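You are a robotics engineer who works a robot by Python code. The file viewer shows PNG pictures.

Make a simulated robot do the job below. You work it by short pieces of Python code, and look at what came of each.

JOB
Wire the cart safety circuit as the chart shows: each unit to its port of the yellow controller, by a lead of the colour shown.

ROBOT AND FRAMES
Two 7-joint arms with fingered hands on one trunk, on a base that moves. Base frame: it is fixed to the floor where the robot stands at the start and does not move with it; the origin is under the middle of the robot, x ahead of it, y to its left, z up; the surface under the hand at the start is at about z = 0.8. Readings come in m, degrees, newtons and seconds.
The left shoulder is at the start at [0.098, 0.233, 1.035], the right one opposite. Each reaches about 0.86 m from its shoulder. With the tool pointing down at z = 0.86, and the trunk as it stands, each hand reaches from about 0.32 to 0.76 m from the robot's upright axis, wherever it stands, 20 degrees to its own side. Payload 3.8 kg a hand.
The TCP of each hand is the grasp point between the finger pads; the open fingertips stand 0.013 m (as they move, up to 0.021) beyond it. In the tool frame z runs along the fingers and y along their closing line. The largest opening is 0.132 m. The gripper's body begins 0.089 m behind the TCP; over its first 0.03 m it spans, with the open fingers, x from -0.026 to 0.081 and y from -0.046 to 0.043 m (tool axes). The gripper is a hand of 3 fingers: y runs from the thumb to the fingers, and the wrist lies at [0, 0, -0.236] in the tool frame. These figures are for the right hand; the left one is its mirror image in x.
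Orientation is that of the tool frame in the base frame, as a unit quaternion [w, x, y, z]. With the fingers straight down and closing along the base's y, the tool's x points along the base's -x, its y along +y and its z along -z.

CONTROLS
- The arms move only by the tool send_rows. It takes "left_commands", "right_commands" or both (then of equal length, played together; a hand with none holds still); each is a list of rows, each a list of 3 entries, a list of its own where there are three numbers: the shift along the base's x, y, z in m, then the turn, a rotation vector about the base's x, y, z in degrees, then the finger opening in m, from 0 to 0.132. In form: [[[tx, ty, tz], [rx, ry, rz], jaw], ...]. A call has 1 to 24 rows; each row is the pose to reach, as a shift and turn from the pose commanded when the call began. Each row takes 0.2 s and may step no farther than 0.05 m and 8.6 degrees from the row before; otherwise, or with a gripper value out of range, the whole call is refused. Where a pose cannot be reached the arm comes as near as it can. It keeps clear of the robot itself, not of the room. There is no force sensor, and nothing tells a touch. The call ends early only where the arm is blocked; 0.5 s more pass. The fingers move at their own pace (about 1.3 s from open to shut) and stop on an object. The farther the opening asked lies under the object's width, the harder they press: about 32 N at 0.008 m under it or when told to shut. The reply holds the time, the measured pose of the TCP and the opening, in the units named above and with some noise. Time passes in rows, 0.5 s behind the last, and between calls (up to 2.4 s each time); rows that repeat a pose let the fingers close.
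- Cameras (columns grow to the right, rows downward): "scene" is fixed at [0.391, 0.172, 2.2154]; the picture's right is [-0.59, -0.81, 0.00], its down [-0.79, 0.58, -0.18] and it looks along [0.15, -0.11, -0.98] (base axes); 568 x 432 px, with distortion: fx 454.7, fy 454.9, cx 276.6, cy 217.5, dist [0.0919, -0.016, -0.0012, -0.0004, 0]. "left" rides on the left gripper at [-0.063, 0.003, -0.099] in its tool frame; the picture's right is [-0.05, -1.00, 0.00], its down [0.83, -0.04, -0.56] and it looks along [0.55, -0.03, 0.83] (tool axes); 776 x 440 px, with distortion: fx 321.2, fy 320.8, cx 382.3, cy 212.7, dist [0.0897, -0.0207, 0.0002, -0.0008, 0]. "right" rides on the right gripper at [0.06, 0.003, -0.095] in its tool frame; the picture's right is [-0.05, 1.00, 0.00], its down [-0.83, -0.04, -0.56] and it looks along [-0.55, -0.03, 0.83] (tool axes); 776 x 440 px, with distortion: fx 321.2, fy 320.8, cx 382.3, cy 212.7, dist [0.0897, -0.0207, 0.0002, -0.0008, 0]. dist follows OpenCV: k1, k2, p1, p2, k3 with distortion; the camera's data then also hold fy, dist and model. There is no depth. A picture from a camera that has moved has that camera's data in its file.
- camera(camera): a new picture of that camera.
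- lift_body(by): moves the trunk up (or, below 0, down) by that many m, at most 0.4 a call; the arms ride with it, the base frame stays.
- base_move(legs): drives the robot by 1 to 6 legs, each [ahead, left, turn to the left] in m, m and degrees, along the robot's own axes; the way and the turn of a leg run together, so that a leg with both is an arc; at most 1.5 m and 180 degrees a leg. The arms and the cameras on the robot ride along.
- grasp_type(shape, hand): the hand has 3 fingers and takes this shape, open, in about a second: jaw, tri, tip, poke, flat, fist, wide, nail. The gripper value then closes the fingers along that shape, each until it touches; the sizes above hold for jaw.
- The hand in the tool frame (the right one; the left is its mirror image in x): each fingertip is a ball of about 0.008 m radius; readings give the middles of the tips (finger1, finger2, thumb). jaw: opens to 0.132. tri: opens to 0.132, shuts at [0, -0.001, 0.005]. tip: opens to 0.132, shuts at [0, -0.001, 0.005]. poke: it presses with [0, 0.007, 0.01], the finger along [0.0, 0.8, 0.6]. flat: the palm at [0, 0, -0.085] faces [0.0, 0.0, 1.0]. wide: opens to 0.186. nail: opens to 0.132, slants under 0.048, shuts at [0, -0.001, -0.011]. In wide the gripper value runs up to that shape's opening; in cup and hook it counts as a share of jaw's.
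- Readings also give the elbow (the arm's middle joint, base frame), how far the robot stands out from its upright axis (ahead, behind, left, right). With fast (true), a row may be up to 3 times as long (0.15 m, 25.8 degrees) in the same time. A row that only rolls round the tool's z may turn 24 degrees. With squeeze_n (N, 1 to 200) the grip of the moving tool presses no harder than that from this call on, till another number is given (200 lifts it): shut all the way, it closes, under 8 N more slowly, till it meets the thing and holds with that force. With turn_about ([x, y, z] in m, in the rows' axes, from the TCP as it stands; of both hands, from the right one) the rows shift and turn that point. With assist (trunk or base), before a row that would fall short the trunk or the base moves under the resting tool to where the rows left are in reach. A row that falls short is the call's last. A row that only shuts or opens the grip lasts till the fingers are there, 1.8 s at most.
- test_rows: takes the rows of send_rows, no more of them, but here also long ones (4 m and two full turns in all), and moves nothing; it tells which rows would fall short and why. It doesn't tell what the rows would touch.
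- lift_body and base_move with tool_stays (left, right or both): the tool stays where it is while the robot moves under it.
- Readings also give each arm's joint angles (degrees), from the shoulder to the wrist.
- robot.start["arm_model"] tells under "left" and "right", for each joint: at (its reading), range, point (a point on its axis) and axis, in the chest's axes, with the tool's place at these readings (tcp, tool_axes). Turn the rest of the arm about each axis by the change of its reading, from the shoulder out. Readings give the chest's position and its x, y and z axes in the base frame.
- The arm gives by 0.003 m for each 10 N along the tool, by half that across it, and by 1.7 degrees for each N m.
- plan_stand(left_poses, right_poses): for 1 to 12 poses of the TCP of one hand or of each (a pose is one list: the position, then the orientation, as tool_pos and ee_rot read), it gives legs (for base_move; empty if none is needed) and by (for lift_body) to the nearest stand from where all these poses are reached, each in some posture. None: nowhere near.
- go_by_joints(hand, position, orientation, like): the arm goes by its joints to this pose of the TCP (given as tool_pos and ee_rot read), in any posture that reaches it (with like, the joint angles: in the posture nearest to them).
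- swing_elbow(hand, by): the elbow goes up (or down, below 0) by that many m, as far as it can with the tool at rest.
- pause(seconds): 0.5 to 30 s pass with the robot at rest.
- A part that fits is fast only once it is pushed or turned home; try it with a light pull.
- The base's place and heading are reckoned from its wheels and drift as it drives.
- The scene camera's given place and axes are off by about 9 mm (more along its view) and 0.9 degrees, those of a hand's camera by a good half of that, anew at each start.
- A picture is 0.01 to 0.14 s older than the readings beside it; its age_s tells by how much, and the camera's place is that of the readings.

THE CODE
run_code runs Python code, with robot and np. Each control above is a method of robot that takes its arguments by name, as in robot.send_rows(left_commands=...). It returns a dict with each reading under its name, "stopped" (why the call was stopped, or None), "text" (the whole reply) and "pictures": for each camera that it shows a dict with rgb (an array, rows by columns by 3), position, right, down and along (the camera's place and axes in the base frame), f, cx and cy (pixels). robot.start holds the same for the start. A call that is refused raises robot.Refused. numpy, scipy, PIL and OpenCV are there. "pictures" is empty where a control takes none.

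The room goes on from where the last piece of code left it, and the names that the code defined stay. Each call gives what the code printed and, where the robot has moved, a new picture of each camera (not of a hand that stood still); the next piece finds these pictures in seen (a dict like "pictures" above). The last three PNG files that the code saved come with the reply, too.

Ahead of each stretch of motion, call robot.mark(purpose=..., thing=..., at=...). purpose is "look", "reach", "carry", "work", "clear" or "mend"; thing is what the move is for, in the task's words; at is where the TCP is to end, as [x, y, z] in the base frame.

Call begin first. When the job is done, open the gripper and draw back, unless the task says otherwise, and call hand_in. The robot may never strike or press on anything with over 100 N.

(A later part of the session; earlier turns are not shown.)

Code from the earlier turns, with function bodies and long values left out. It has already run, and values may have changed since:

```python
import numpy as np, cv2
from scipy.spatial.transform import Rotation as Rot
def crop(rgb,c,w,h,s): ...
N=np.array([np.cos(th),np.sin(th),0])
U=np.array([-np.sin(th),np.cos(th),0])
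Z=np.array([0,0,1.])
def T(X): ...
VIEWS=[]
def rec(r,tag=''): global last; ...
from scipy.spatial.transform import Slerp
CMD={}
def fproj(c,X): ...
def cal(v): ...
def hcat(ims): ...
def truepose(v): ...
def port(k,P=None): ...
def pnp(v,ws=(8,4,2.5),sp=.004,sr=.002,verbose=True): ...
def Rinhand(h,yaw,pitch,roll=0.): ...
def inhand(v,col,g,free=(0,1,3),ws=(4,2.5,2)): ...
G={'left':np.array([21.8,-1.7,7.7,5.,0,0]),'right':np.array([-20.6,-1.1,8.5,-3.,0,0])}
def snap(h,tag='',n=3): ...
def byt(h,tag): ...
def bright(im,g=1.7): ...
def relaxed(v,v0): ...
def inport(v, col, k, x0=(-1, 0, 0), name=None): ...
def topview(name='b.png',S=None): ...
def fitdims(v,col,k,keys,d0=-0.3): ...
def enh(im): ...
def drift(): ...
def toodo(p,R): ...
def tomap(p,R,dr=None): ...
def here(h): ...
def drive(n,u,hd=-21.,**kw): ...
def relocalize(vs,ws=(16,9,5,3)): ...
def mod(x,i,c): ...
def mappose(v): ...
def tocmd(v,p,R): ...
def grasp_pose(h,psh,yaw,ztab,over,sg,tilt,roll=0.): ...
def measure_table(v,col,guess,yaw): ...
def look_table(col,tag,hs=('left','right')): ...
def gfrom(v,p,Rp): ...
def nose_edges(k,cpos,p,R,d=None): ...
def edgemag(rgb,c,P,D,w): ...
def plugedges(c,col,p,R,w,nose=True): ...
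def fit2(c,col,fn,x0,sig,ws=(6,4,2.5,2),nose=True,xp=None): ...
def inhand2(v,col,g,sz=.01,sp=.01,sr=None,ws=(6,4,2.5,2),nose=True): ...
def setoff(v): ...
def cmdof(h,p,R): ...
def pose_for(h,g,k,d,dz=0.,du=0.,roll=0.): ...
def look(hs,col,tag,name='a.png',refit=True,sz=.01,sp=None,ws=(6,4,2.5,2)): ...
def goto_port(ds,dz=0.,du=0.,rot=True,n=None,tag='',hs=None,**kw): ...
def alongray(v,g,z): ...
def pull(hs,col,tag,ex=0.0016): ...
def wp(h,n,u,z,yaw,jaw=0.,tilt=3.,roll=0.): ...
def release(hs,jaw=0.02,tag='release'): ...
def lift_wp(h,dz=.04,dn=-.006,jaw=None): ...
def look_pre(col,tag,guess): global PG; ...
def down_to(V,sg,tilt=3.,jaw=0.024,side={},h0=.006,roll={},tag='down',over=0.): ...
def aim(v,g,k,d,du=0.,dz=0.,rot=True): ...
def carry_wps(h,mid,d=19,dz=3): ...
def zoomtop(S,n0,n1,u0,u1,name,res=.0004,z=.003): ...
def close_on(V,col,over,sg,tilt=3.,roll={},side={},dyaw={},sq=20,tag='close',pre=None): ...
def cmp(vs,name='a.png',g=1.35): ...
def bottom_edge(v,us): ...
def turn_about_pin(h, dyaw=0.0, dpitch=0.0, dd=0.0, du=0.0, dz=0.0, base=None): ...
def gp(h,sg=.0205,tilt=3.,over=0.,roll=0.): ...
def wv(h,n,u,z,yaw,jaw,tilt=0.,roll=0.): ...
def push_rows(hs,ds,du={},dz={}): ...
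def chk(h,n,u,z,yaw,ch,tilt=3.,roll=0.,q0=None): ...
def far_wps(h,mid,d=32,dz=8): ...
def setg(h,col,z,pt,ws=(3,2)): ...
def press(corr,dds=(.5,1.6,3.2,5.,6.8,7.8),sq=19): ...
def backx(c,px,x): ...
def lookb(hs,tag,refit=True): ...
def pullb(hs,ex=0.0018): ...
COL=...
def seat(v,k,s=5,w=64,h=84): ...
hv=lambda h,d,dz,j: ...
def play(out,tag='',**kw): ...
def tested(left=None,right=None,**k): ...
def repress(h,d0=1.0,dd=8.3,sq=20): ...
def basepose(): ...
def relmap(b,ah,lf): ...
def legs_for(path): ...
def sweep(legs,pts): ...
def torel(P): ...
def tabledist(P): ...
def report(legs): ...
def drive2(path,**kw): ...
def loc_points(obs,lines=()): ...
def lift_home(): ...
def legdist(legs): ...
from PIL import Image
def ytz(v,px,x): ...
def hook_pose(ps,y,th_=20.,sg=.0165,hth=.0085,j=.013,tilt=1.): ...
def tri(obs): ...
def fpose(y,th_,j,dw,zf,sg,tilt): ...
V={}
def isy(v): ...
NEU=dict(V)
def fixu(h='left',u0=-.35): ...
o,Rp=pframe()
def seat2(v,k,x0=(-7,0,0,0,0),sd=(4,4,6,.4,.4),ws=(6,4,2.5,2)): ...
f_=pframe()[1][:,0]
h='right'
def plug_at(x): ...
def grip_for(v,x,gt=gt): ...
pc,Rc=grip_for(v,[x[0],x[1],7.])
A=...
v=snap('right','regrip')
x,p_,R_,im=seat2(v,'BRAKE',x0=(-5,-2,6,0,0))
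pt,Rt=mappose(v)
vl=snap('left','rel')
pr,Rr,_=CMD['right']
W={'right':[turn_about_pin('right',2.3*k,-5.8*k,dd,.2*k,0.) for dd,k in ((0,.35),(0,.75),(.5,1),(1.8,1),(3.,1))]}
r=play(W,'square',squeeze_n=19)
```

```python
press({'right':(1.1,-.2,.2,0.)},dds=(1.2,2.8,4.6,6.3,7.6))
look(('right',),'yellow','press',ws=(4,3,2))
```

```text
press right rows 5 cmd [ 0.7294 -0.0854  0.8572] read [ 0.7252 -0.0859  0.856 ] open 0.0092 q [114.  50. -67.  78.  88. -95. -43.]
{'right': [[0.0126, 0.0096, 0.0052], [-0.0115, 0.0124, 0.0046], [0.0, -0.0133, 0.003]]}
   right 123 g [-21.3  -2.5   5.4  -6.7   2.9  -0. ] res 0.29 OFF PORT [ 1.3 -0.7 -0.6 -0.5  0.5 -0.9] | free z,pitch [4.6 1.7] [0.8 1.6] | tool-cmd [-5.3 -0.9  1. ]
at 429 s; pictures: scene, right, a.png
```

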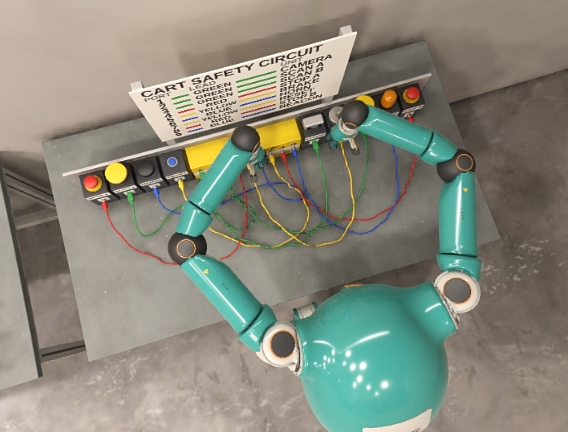

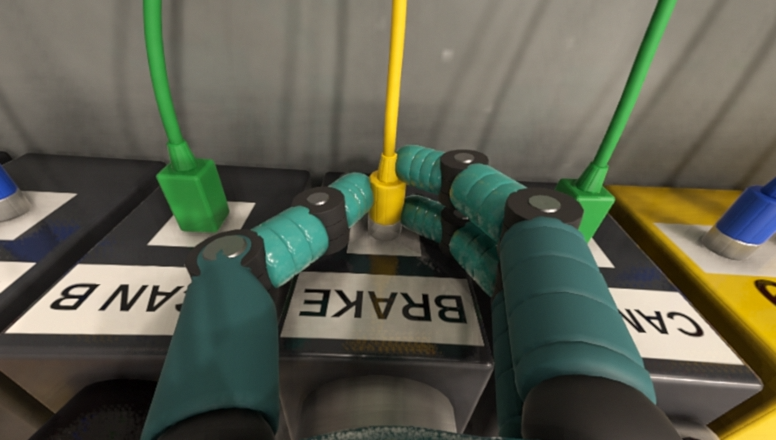

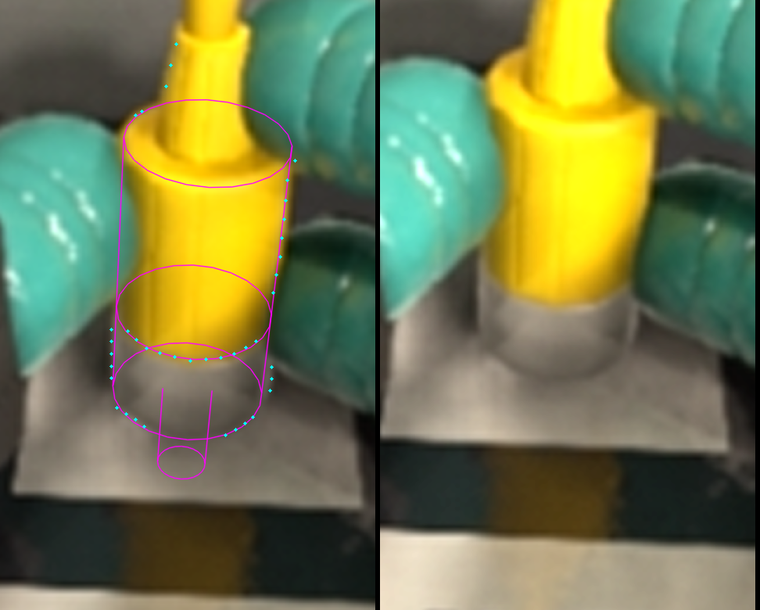

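```python
robot.mark(purpose='work',thing='light pull on the yellow plug in BRAKE',at=[float(a) for a in CMD['right'][0]-f_*.006])
pull(('right',),'yellow','pull',ex=.0018)
```

```text
pull right rows 2 cmd [ 0.7232 -0.0855  0.8567] read [ 0.7229 -0.087   0.8558] open 0.0092 q [114.  50. -67.  79.  87. -95. -42.]
   right 125 g [-22.1  -2.6   5.4  -6.8   2.9  -0. ] res 0.25 OFF PORT [ 1.1 -0.7 -0.6 -0.8  1.  -0.8] | free z,pitch [5.  1.5] [0.8 1.9] | tool-cmd [-0.1 -0.6  1.1]
   pull right [ 0.8  0.2 -0.2]
at 430 s; pictures: scene, a.png
```

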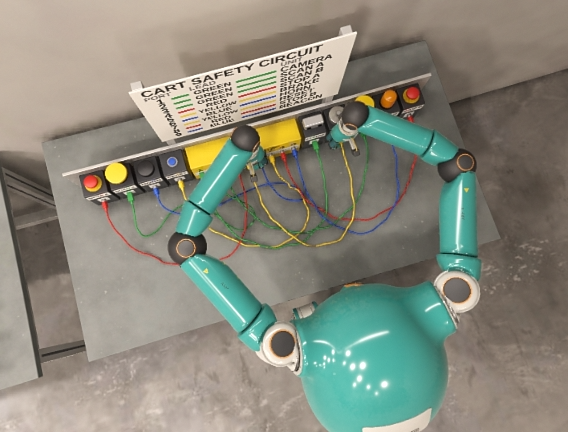

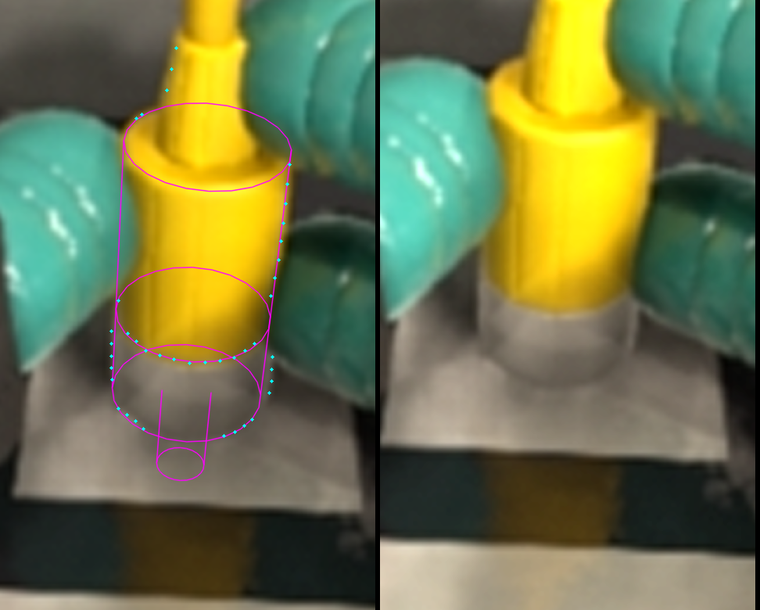

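```python
WRend=wp('right',0.60,-0.12,0.965,0,0.09,3); WLend=wp('left',0.60,0.43,0.965,0,0.09,3)
robot.mark(purpose='clear',thing='yellow plug in BRAKE; hands clear of the wiring',at=[float(a) for a in WRend[0]])
release(('right',),0.024)
WR=[lift_wp('right',.03,-.004),wp('right',0.665,-0.075,0.94,3,0.04,3),WRend]
WL=[lift_wp('left',.022,-.012),wp('left',0.655,0.29,0.955,-2,0.045,3),WLend]
r=play(tested(WL,WR,speed=.8),'back')
VF={}
for h in ('left','right'):
    v=snap(h,'final'); v['dp']=np.zeros(6); pnp(v,ws=(9,5,2.5)); VF[h]=v
ims=[]
for h,ks in (('left',('STOPA','SCANA','HORN','RESET','p1','p2','p3','p4','p5','p6')),('right',('p7','p8','p9','CAMERA','BRAKE','SCANB','BEACON','STOPB'))):
    for k in ks:
        try: ims.append(seat(VF[h],k,s=5,w=48,h=60))
        except Exception as e: print(k,'not measured',str(e)[:60])
rows=[hcat(ims[i:i+6]) for i in range(0,len(ims),6)]; wmax=max(a.shape[1] for a in rows)
Image.fromarray(np.vstack([np.pad(a,((0,4),(0,wmax-a.shape[1]),(0,0))) for a in rows])).save('a.png')
S=topview('b.png')
```

```text
release right rows 2 cmd [ 0.724  -0.0854  0.8565] read [ 0.7228 -0.0862  0.8563] open 0.0241 q [114.  50. -67.  80.  87. -95. -42.]
back left rows 8 cmd [0.6496 0.4092 0.965 ] read [0.6504 0.4084 0.9644] open 0.0875 q [ 122.   95.  -72.  101.  106. -100.  -53.]
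back right rows 8 cmd [ 0.6179 -0.1411  0.965 ] read [ 0.6156 -0.1436  0.9642] open 0.0877 q [ 121.   70.  -62.  103.  103. -104.  -29.]
pnp left final 151 med 0.10 dp [-0.97  1.74  0.27] [ 0.   -0.03  0.01]
pnp right final 189 med 0.10 dp [ 0.06 -0.75 -0.04] [0.07 0.04 0.1 ]
STOPA left final [ 0.5 -0.7 -0.8  0.3  0.1] 0.46 39 res 0.38
numpy/_core/fromnumeric.py:3860: RuntimeWarning: Mean of empty slice.
  return _methods._mean(a, axis=axis, dtype=dtype,
numpy/_core/_methods.py:144: RuntimeWarning: invalid value encountered in scalar divide
  ret = ret.dtype.type(ret / rcount)
SCANA left final [-0.5  0.   0.   0.   0. ] 5.0 0 res nan
HORN left final [ 0.1  0.6  0.1 -0.1 -0. ] 0.48 39 res 0.13
RESET left final [-0.2 -0.4 -0.3  0.1 -0. ] 0.48 39 res 0.23
p1 left final [-0.4 -1.2 -0.2 -0.2 -0. ] 0.35 48 res 0.23
p2 left final [-0.7  0.3 -0.3 -0.2  0. ] 0.32 36 res 0.12
p3 left final [-1.6 -1.1 -0.   0.  -0. ] 0.46 20 res 0.72
p4 left final [-0.7  0.2 -0.1 -0.   0. ] 4.79 1 res 0.07
p5 left final [-2.   2.6 -1.3 -0.3  0. ] 0.67 11 res 0.98
p6 left final [-0.4  0.6 -0.4 -0.   0. ] 0.54 26 res 0.97
p7 right final [ 0.1  0.8  0.5 -0.2 -0. ] 0.44 18 res 0.15
p8 right final [ 1.1  0.2 -0.   0.1  0. ] 0.56 24 res 0.20
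p9 right final [-4.7  1.4  0.8 -0.1 -0. ] 0.66 16 res 0.86
CAMERA right final [-1.4 -0.6 -0.2  0.1  0. ] 4.79 3 res 0.91
BRAKE right final [-0.1 -0.5 -0.1 -0.  -0. ] 0.48 39 res 0.22
SCANB right final [-0.3 -0.4  0.   0.1  0. ] 0.35 47 res 0.17
BEACON right final [ 0.2  0.1 -0.1  0.  -0. ] 0.46 36 res 0.07
STOPB right final [ 1.7  0.3 -0.2 -0.1  0. ] 0.73 13 res 0.37
at 434 s; pictures: scene, right, left, a.png, b.png
```

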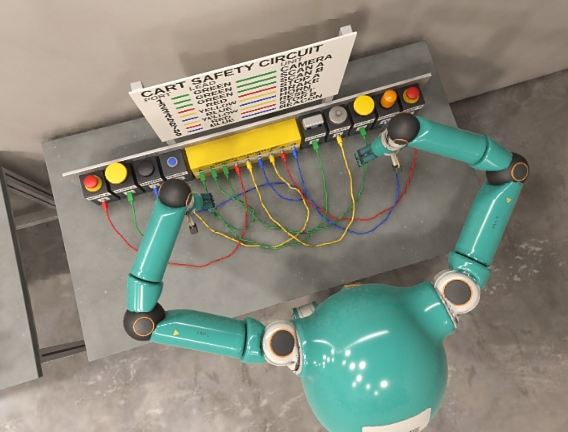

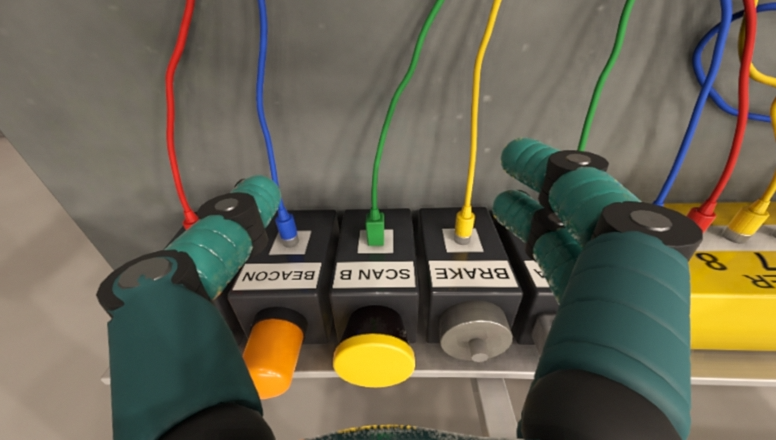

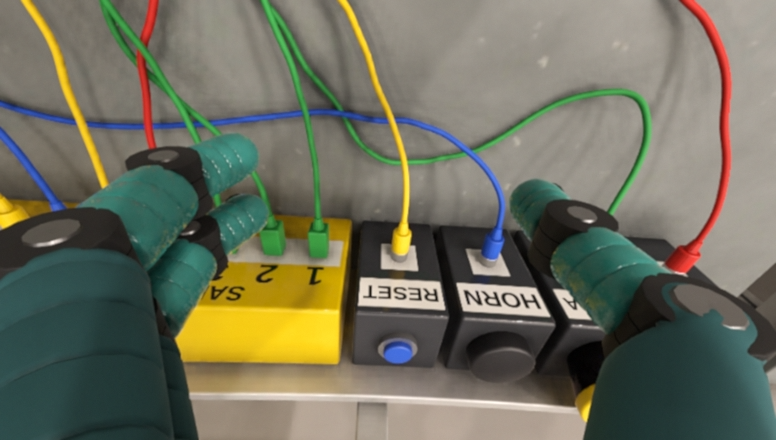

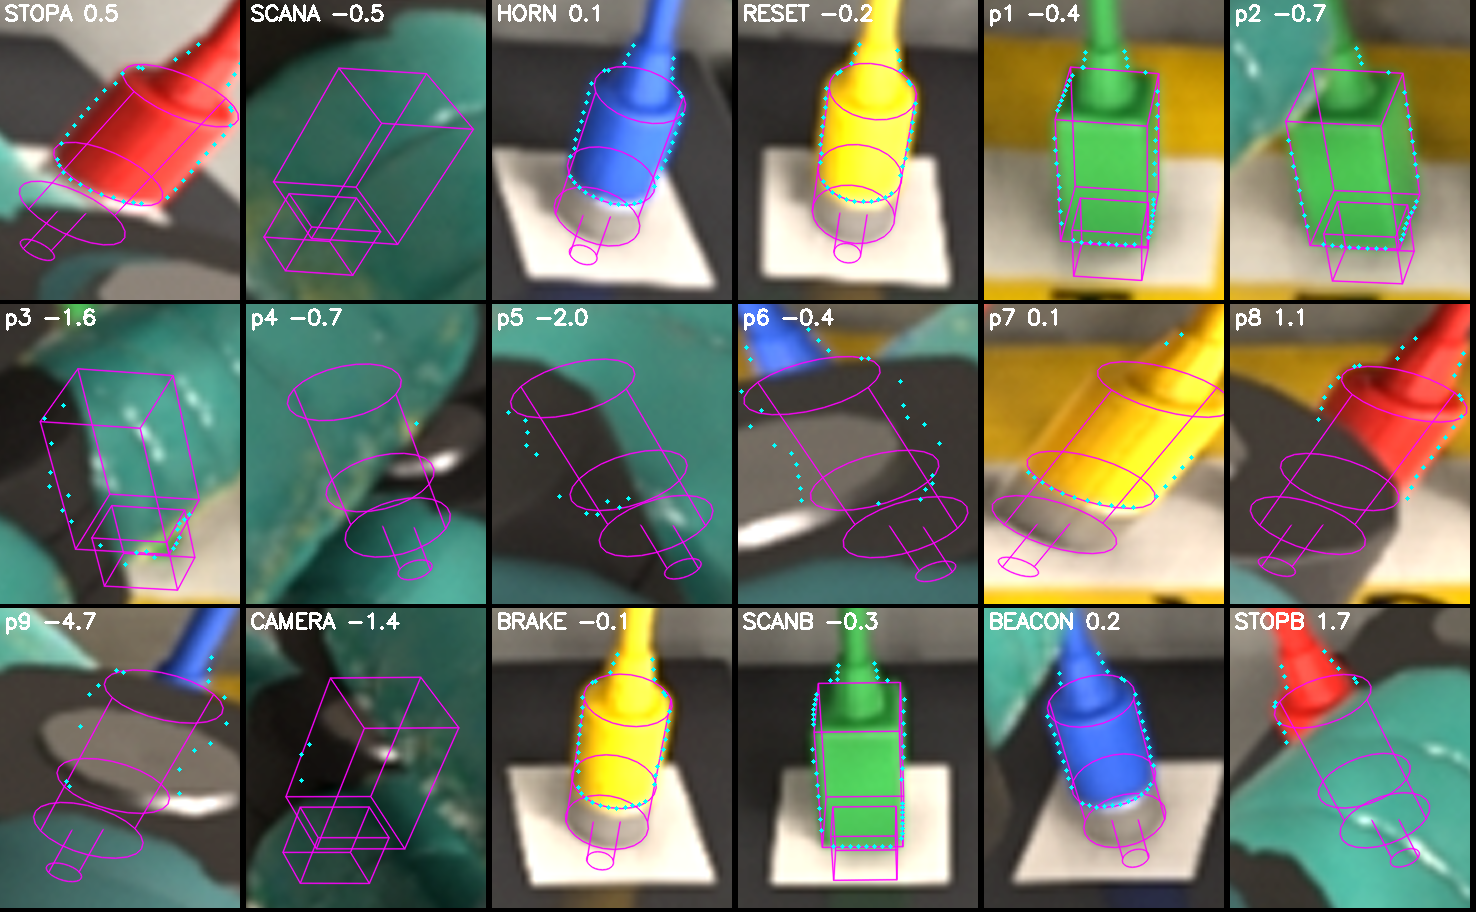

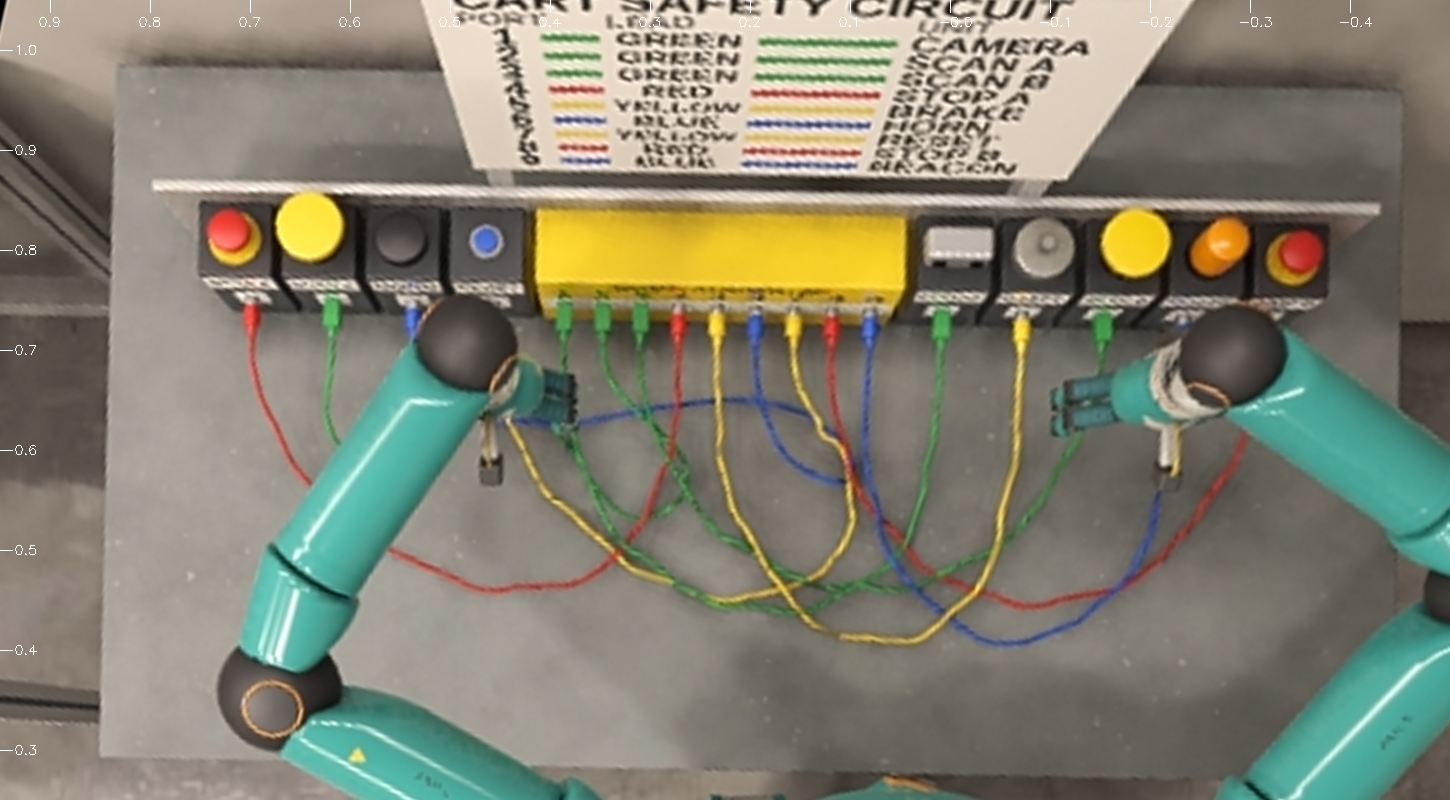

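```python
import warnings; warnings.simplefilter('ignore')
ims=[]
vl=[v for v in VIEWS if v['hand']=='left' and v['tag']=='rel'][-1]
for k in ('p1','p2','p3','p4','p5','p8','p9'): ims.append(seat(vl,k,s=4,w=64,h=84))
vr=[v for v in VIEWS if v['hand']=='right' and v['tag']=='pull'][-1]; ims.append(seat(vr,'CAMERA',s=4,w=64,h=84))
for k in ('p6','SCANA','CAMERA'):
    best=[]
    for i,v in enumerate(VIEWS):
        if v['hand']!='scene' and 'pe' in v and v['tag'] in ('rel','up','hover'):
            px=fproj(cal(v),(port(k)-N*.015)[None])[0]
            if 20<px[0]<756 and 20<px[1]<420:
                a=v['rgb'][int(px[1]),int(px[0])].astype(int)
                ok=(a[2]>a[1]+40) if COL[k]=='blue' else (a[1]>a[2]+35 and a[1]>a[0]+30)
                if ok: best.append(i)
    print(k,best[-4:],len(VIEWS))
    if best: ims.append(seat(VIEWS[best[-1]],k,s=4,w=64,h=84))
rows=[hcat(ims[i:i+6]) for i in range(0,len(ims),6)]; wmax=max(a.shape[1] for a in rows)
Image.fromarray(np.vstack([np.pad(a,((0,4),(0,wmax-a.shape[1]),(0,0))) for a in rows])).save('a.png')
Image.fromarray(crop(S['rgb'],(245,85),240,130,6)).save('b.png')
```

```text
p1 left rel [-0.8 -0.7 -0.7  0.4  0.1] 0.19 43 res 0.27
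p2 left rel [-0.8 -0.3 -0.1  0.   0. ] 0.2 45 res 0.25
p3 left rel [-0.8 -0.5 -0.4 -0.   0. ] 0.2 47 res 0.23
p4 left rel [-0.  -0.2 -0.2 -0.   0. ] 0.29 32 res 0.23
p5 left rel [ 0.2  0.3  0.5 -0.1 -0. ] 0.3 26 res 0.19
p8 left rel [ 0.2  0.3  0.1 -0.2  0. ] 0.25 39 res 0.10
p9 left rel [ 0.2 -0.6 -0.6 -0.1  0. ] 0.25 39 res 0.09
CAMERA right pull [-0.7 -0.3 -0.1  0.2  0. ] 0.3 23 res 0.30
p6 [174, 175, 177, 219] 267
p6 left rel [-0.2 -1.6 -2.2  0.5  0.1] 0.28 38 res 0.37
SCANA [176, 178, 180] 267
SCANA left rel [-0.4 -0.5 -0.7 -0.3  0.1] 0.22 48 res 0.21
CAMERA [175] 267
CAMERA right up [-0.4 -0.2 -0.1  0.4  0. ] 0.27 48 res 0.21
at 434 s; pictures: a.png, b.png
```

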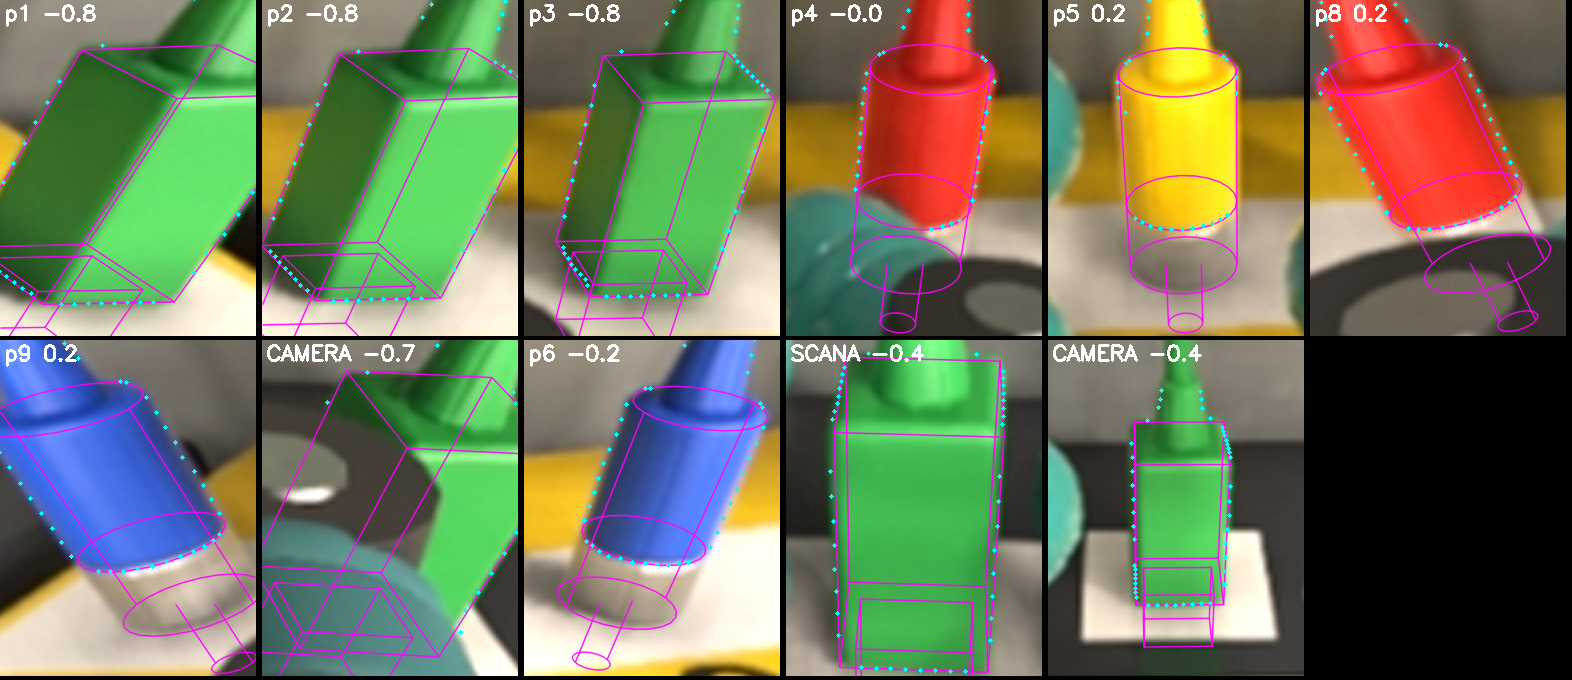

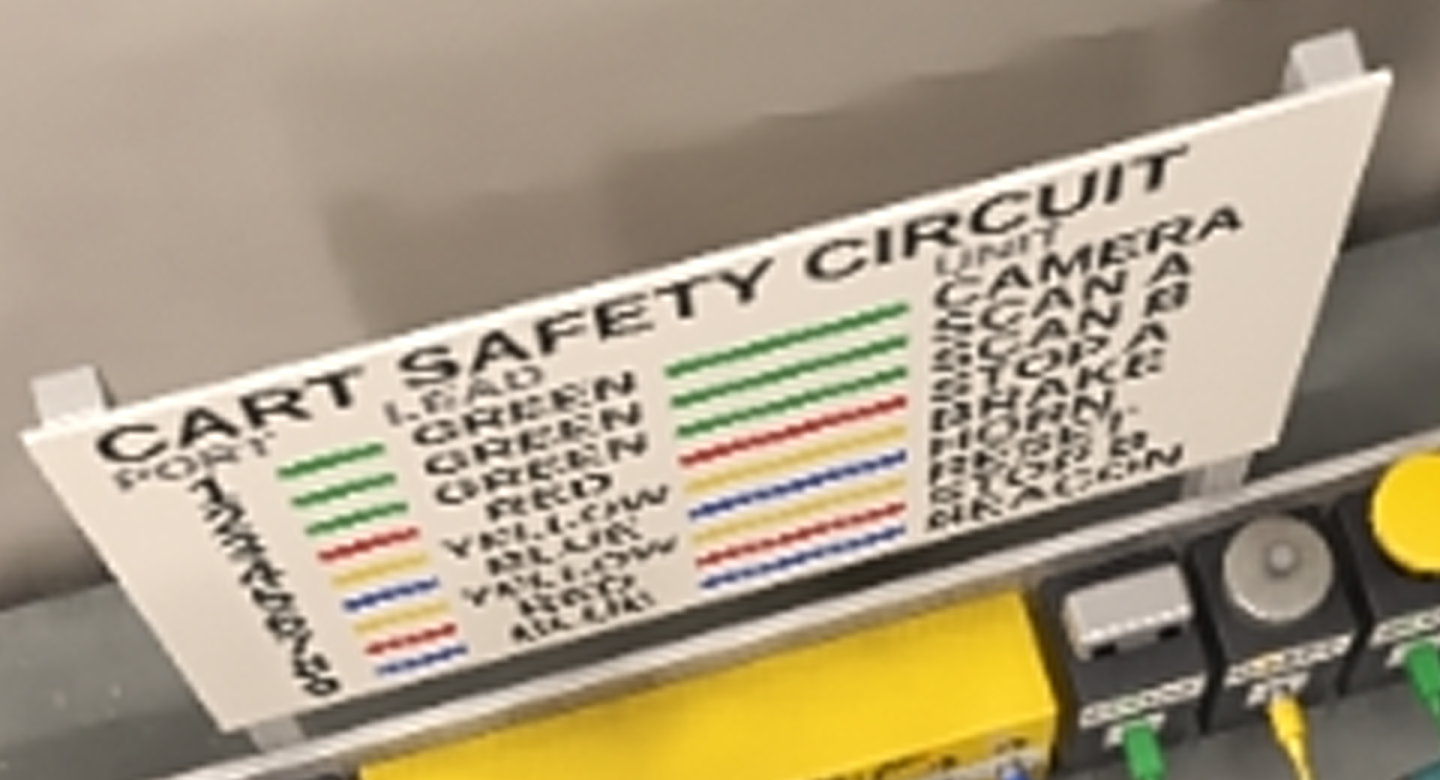

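Request:
hand_in()

```text
Handed in.
```

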